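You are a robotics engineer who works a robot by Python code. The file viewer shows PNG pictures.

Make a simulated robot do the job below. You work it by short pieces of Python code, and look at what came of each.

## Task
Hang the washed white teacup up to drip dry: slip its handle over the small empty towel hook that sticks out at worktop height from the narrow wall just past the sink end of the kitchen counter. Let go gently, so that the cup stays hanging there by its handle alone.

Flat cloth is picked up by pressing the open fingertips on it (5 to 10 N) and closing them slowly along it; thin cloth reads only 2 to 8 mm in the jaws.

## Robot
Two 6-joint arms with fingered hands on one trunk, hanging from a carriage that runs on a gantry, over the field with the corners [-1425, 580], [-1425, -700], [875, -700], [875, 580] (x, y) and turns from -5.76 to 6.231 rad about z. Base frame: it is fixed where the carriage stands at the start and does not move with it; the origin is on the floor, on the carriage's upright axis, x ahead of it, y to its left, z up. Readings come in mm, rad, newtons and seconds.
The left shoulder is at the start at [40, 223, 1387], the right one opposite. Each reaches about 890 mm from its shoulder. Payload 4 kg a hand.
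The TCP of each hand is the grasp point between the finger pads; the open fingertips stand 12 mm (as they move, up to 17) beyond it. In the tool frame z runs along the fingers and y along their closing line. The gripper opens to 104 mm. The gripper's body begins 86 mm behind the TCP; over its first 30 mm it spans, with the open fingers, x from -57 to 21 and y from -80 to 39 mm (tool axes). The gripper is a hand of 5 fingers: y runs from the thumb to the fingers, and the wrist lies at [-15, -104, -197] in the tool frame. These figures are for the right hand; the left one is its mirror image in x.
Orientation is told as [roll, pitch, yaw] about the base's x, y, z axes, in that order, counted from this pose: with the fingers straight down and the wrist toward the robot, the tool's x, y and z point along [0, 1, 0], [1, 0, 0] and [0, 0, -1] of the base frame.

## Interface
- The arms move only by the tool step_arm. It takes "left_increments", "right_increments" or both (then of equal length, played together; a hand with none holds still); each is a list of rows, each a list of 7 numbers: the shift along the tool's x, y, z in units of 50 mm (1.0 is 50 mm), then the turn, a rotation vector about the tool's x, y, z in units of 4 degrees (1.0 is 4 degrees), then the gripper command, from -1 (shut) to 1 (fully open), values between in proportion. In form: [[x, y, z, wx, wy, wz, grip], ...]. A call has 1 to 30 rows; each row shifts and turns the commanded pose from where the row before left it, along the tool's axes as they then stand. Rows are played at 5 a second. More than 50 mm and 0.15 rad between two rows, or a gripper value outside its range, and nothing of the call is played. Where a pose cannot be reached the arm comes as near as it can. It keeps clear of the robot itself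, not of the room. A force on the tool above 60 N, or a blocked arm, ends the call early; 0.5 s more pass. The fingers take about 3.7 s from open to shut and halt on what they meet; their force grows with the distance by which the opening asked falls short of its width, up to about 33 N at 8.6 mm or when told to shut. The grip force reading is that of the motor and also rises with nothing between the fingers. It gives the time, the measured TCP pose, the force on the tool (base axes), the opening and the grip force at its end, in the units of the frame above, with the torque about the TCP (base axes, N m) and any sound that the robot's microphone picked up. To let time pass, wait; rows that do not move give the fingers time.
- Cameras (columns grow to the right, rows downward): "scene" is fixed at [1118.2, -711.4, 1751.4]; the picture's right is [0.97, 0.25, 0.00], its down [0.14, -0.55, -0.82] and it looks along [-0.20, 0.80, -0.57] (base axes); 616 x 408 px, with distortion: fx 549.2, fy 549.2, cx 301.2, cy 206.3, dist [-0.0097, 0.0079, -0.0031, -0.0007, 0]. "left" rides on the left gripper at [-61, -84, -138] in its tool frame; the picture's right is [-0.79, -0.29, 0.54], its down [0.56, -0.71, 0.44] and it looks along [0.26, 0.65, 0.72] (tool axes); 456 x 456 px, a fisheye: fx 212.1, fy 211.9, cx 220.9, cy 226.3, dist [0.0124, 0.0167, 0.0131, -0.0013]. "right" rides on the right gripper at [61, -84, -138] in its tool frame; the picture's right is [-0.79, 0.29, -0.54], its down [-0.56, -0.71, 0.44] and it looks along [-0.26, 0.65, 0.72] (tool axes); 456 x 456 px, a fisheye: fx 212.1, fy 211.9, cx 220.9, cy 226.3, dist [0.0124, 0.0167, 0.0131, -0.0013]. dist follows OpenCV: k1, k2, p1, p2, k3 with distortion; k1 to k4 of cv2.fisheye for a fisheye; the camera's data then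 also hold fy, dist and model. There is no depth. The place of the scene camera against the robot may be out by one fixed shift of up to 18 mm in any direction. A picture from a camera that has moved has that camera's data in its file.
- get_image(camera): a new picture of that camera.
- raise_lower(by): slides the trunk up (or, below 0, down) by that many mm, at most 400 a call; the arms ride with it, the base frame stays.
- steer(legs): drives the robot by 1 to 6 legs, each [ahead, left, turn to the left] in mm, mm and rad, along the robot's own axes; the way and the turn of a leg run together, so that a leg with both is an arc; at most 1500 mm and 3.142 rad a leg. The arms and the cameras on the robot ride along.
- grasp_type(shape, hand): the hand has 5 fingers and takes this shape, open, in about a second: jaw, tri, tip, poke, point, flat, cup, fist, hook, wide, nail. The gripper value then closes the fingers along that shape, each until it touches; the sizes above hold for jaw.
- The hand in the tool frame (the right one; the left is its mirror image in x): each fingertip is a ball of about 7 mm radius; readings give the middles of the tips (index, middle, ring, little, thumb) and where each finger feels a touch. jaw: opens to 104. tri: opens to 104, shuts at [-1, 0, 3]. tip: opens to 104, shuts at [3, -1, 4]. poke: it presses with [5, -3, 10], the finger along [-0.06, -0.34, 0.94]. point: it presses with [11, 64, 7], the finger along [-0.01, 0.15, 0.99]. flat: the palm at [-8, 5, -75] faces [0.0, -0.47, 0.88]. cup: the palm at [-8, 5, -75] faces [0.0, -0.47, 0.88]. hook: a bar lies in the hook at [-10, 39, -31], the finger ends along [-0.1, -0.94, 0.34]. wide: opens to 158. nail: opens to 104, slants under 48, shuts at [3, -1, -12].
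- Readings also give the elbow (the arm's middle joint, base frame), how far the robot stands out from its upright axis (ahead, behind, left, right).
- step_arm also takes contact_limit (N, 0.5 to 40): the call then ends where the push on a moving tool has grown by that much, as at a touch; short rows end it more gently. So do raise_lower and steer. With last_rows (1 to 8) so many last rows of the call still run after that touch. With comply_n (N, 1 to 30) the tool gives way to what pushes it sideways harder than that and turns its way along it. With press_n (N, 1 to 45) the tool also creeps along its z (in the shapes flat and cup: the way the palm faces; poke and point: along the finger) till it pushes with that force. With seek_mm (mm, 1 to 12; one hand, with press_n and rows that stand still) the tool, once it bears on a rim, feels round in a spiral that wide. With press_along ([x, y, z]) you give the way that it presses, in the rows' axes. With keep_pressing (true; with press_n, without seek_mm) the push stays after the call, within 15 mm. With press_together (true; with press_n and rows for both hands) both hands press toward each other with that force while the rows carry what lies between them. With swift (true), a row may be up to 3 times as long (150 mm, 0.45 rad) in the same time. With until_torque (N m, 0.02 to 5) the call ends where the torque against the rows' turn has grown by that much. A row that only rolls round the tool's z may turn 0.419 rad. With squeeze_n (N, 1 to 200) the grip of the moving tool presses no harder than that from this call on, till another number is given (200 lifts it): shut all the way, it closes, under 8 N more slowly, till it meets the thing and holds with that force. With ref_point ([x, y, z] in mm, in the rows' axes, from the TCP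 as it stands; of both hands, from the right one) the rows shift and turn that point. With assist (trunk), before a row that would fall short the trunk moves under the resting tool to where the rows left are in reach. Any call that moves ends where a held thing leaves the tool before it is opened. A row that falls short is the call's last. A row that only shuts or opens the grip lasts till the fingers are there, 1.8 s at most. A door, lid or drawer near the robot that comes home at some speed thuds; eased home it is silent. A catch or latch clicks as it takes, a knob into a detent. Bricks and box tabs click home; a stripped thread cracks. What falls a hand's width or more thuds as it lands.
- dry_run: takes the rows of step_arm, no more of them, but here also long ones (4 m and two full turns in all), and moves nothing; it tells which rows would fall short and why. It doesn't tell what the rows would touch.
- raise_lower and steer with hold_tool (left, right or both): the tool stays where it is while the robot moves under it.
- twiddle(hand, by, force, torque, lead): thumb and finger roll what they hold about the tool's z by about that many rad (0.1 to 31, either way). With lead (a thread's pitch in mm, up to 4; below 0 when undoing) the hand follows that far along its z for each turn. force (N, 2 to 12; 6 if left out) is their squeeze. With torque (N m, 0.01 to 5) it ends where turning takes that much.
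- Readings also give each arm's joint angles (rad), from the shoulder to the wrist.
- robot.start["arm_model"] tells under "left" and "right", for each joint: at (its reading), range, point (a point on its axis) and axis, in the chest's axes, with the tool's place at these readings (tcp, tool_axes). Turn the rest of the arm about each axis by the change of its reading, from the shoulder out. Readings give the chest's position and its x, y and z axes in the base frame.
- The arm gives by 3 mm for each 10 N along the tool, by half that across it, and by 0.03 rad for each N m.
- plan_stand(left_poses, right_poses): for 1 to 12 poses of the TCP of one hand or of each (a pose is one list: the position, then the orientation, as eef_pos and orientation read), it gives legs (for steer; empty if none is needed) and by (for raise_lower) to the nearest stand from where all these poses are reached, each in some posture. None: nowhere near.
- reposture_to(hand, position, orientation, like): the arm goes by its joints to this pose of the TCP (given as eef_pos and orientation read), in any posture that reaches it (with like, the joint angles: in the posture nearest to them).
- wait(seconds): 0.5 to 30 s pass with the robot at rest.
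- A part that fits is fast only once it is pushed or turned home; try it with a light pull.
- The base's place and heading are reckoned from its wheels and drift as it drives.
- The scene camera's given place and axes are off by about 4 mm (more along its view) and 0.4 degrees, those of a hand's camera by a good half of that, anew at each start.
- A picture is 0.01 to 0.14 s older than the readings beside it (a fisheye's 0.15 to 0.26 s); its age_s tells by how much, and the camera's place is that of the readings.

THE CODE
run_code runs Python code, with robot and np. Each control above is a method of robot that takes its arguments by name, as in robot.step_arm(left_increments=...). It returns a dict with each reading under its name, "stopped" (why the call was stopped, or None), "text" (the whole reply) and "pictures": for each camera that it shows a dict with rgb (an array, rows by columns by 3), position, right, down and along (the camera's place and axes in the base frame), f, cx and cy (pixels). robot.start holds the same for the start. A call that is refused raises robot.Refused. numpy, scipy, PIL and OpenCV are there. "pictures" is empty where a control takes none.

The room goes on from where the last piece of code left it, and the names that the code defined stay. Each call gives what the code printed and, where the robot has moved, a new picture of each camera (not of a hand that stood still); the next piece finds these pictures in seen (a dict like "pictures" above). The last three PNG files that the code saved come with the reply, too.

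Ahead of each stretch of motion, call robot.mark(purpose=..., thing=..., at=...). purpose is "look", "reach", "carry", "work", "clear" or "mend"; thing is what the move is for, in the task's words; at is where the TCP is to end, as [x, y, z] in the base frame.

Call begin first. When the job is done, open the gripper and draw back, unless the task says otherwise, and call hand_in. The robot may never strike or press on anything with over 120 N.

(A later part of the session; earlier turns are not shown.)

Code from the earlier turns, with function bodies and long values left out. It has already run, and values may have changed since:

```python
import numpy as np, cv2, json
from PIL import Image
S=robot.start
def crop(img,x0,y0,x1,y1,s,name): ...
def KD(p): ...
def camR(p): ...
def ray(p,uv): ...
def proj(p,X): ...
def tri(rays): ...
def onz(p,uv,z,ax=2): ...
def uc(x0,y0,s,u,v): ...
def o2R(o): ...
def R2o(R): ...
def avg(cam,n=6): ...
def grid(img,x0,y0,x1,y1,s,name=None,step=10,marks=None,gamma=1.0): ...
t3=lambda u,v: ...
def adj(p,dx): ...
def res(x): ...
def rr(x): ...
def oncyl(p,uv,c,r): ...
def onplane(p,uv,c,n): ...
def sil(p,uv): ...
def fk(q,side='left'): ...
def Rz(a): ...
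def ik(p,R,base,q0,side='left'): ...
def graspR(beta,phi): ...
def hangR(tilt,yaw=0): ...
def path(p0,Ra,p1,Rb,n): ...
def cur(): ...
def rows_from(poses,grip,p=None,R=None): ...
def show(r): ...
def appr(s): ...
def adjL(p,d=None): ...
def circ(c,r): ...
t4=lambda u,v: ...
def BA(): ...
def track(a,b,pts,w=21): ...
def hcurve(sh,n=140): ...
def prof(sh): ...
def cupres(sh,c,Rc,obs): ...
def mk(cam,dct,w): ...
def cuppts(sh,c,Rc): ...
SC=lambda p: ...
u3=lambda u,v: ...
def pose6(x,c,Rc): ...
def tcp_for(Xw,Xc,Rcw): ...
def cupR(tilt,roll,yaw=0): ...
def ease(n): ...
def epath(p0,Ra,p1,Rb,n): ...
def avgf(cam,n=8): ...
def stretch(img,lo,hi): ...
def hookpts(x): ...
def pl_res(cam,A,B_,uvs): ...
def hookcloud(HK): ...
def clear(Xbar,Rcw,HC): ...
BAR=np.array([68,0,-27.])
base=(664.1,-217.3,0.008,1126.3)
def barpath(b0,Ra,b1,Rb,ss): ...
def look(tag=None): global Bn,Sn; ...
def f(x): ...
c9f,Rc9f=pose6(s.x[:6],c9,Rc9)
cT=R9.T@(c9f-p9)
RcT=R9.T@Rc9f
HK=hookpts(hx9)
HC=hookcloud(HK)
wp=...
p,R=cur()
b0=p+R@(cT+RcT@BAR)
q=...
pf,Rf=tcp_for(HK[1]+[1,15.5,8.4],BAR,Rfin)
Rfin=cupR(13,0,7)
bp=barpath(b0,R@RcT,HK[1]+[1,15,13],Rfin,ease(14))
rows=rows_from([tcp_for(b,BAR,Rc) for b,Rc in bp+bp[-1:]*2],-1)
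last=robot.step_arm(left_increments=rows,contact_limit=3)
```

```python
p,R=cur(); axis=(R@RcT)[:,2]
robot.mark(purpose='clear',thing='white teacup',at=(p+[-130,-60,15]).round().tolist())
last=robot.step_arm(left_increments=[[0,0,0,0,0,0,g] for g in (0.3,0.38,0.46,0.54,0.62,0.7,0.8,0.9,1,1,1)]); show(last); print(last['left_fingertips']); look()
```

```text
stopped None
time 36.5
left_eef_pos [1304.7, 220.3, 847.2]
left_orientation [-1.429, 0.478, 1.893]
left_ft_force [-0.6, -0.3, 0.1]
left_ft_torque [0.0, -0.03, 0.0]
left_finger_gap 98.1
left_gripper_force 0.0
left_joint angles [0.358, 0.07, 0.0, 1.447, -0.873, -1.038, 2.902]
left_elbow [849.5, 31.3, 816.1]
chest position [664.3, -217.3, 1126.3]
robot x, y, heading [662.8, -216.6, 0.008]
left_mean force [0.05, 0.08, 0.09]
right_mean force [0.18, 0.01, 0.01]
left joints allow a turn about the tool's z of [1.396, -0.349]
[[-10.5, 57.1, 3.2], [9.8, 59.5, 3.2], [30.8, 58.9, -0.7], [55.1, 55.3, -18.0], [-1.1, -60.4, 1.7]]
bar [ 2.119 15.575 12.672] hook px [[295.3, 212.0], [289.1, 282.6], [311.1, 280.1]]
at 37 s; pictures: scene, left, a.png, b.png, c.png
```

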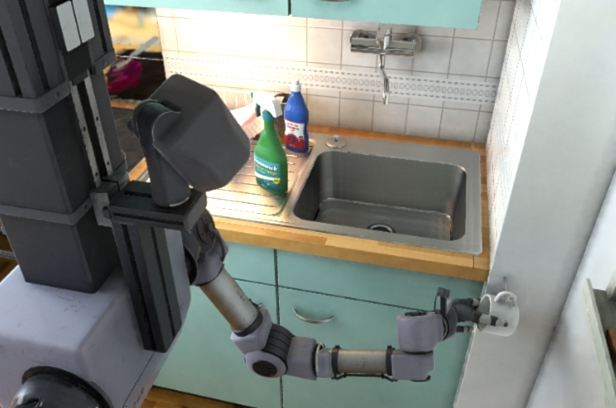

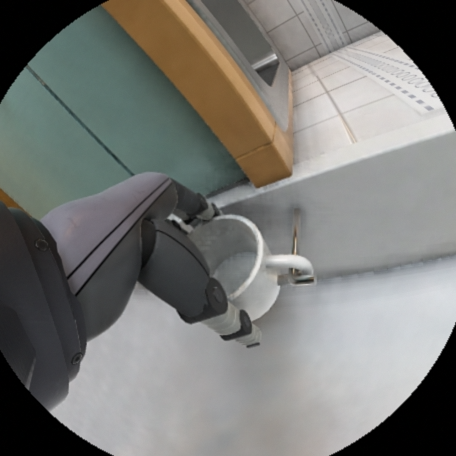

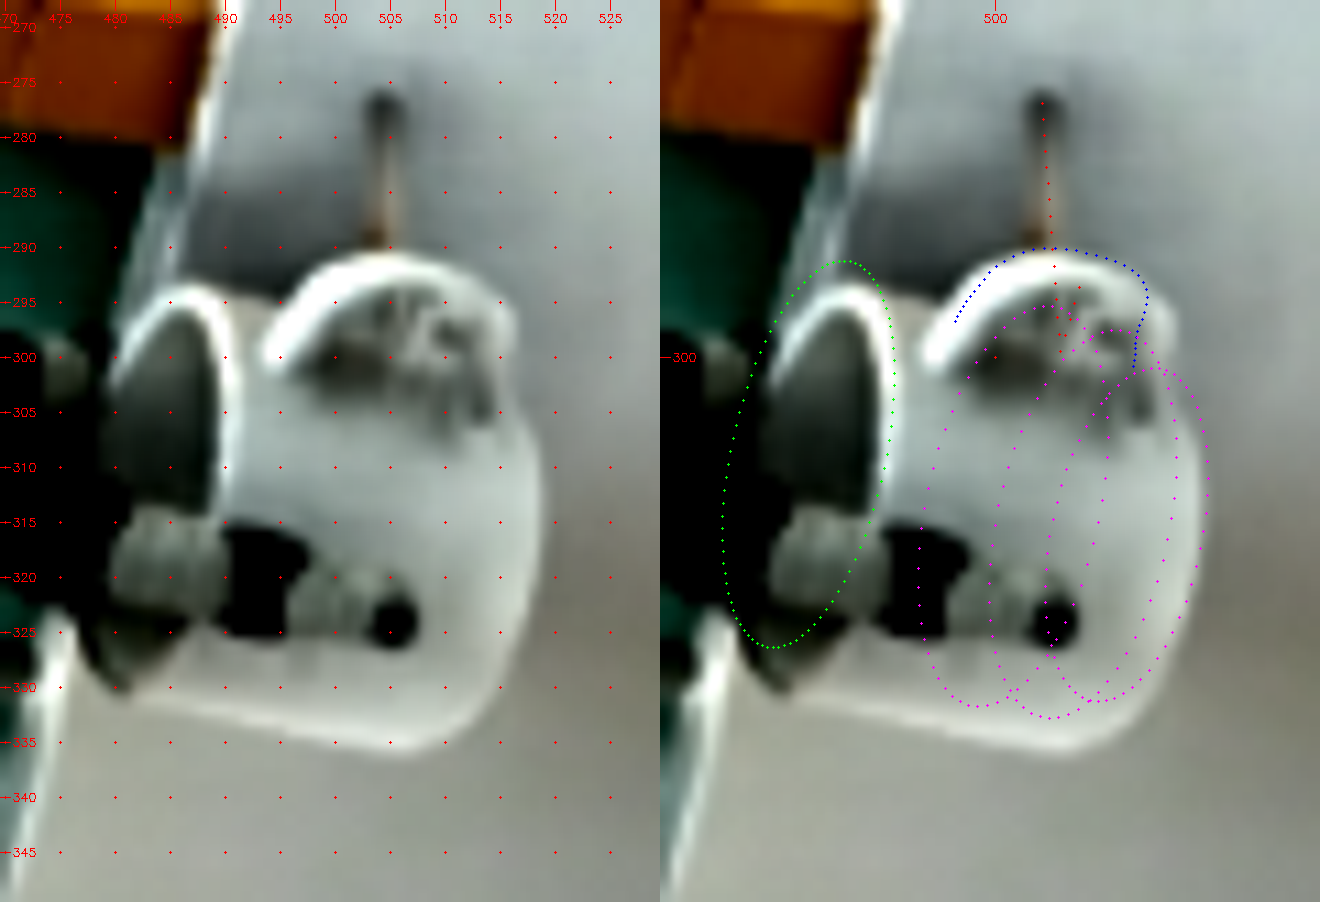

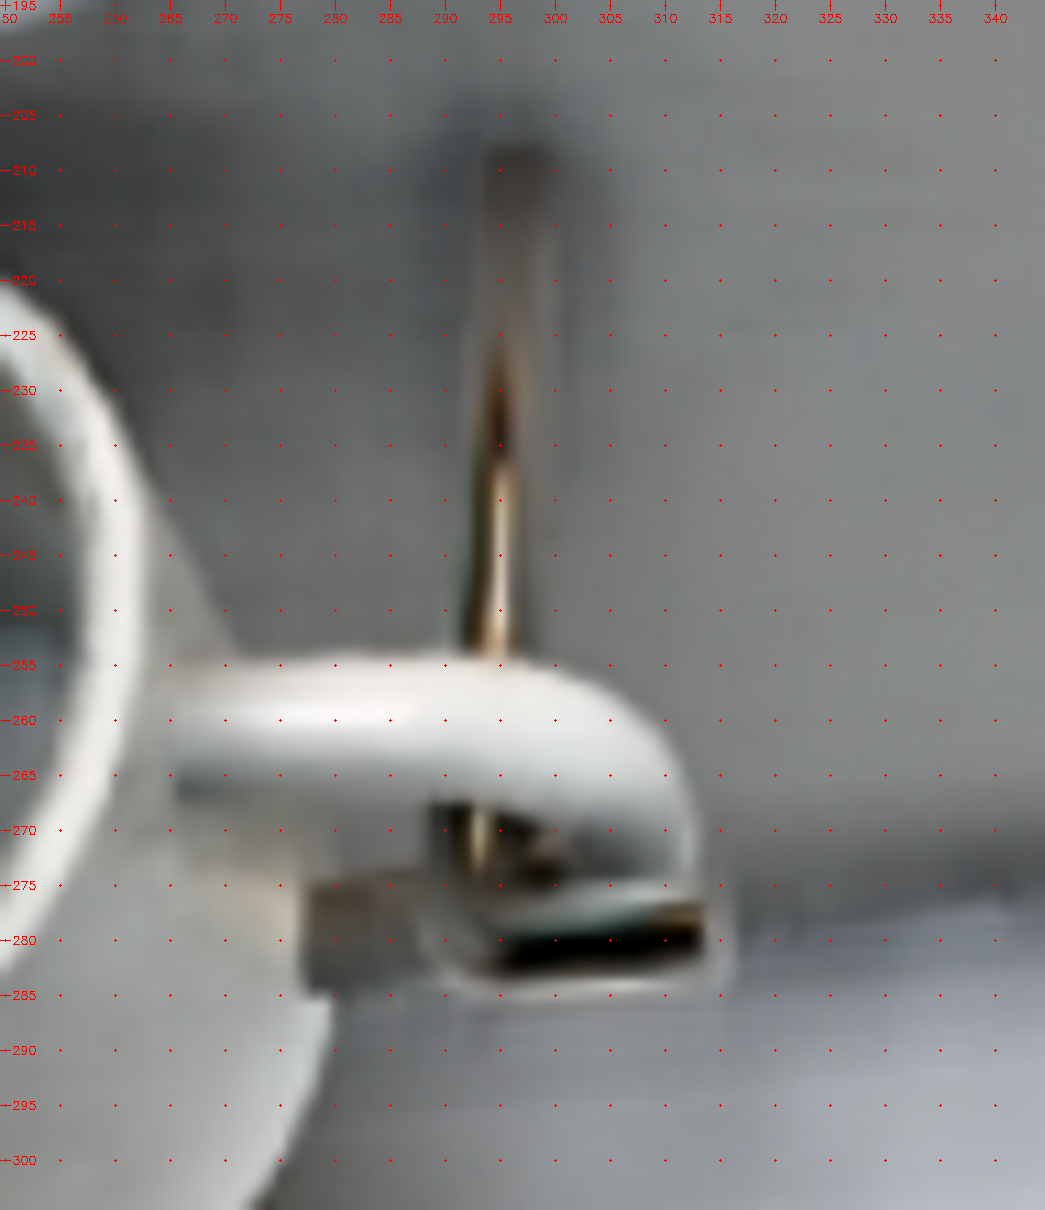

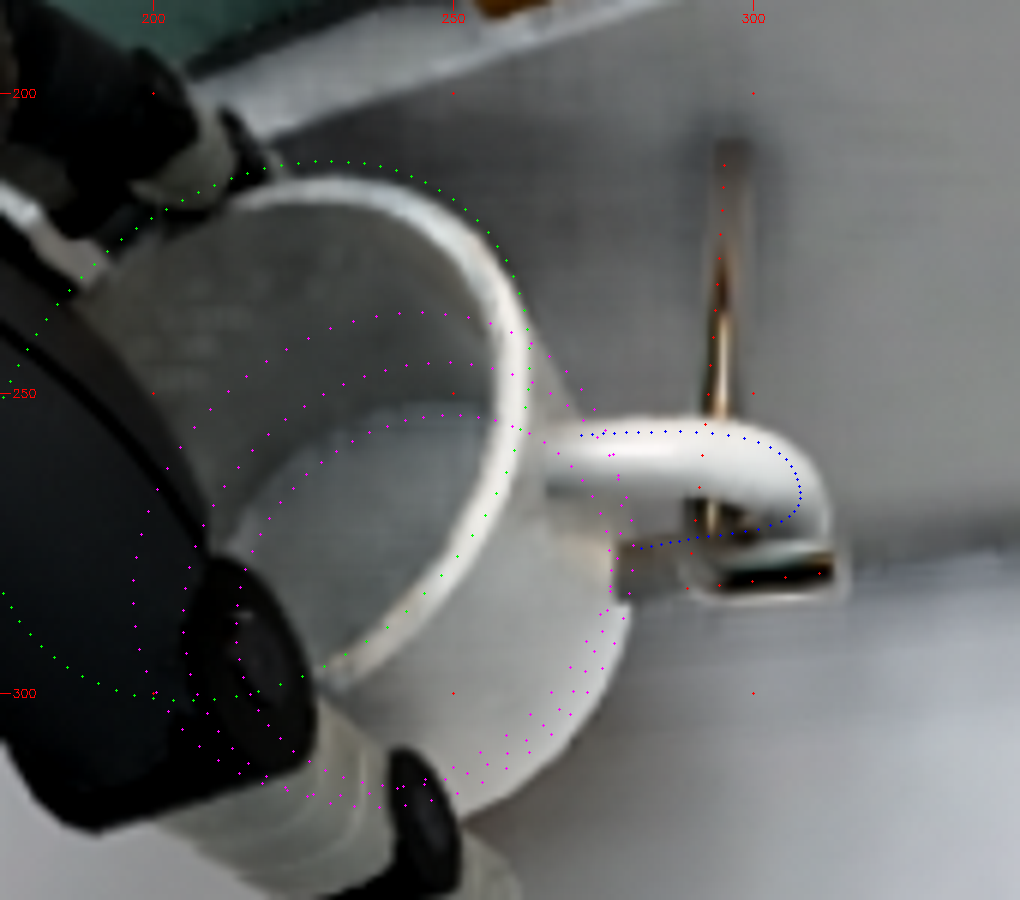

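```python
p,R=cur(); ax=np.array([-0.975,-0.12,0.17])
poses=[(p+ax*d+np.array([0,dy,0]),R) for d,dy in [(4,0),(12,0),(24,0),(40,-1),(62,-7),(88,-18),(112,-30),(128,-38),(133,-40),(133,-40),(133,-40)]]
rows=rows_from(poses,1); d=robot.dry_run(left_increments=rows)['text']; print(d)
if 'every row is in reach' in d:
    last=robot.step_arm(left_increments=rows); show(last)
    Sa=avg('scene',4); Ba=avg('left',4)
    last=robot.wait(seconds=1.5); Sb=avg('scene',4); Bb=avg('left',4)
    Image.fromarray(np.hstack([grid(s_['rgb'],460,265,540,350,8,step=20) for s_ in (Sa,Sb)])).save('a.png')
    Image.fromarray(np.hstack([grid(s_['rgb'],250,190,380,320,6,step=20) for s_ in (Ba,Bb)])).save('b.png')
```

```text
every row is in reach
left fingertips at the last pose, as now bent (base frame): [[1163.0, 219.0, 853.0], [1162.0, 211.0, 834.0], [1159.0, 200.0, 816.0], [1143.0, 181.0, 799.0], [1194.0, 115.0, 897.0]]
stopped None
time 38.8
left_eef_pos [1174.8, 165.1, 871.7]
left_orientation [-1.429, 0.476, 1.894]
left_ft_force [-0.5, -0.5, 0.4]
left_ft_torque [-0.02, -0.03, 0.0]
left_finger_gap 98.1
left_gripper_force 0.2
left_joint angles [0.035, -0.119, 0.0, 1.97, -0.96, -1.136, 2.698]
left_elbow [743.3, -32.1, 787.4]
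chest position [664.3, -217.3, 1126.3]
robot x, y, heading [662.8, -216.6, 0.008]
left_mean force [-0.43, -0.26, 0.04]
right_mean force [0.29, -0.04, 0.16]
left joints allow a turn about the tool's z of [3.84, -0.524]
at 40 s; pictures: scene, left, a.png, b.png
```

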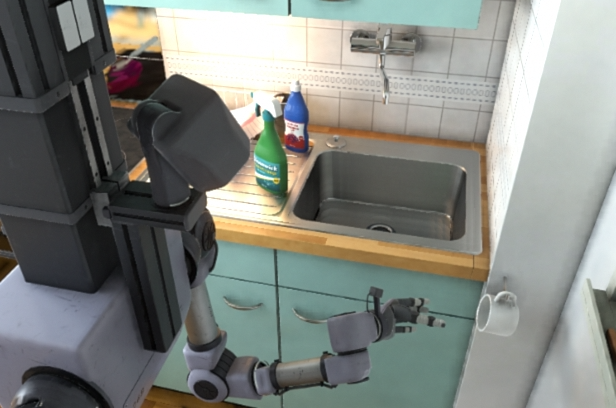

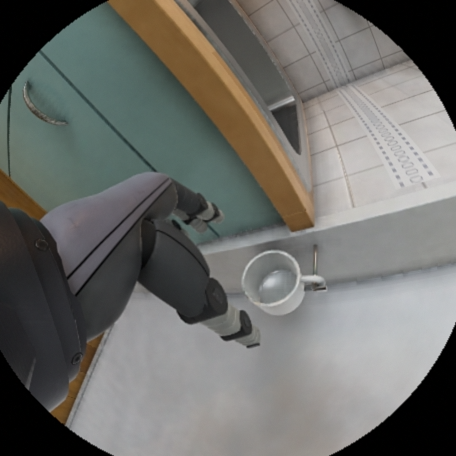

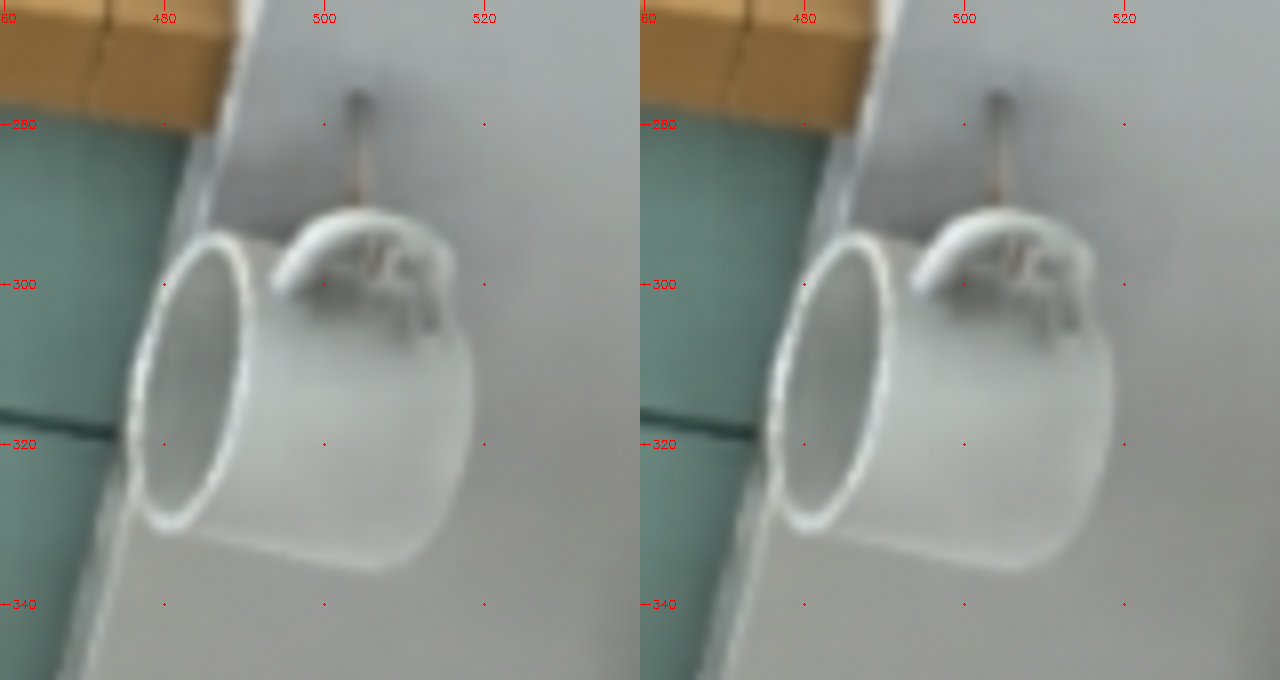

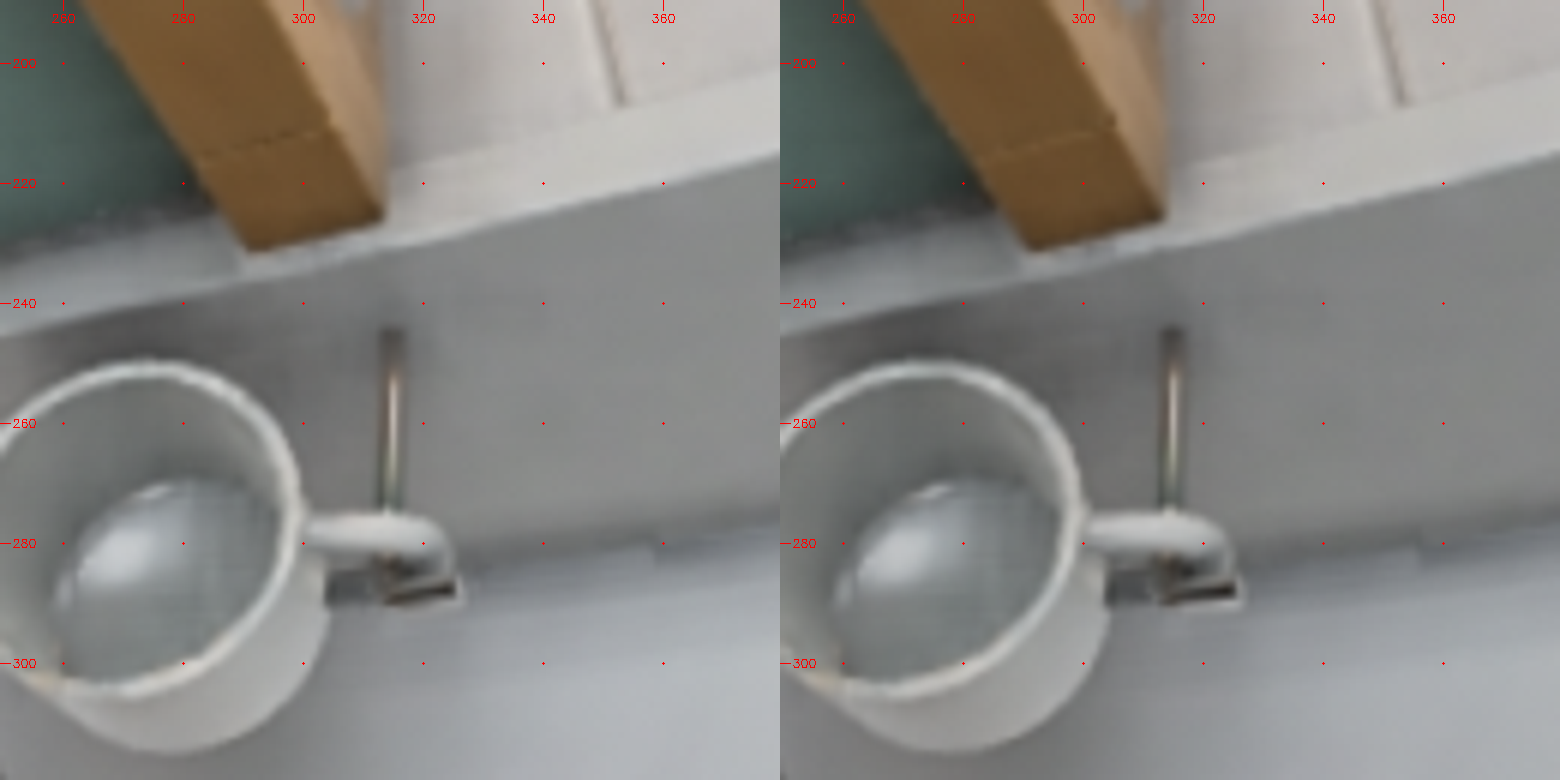

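Request:
hand_in()

```text
Handed in.
```

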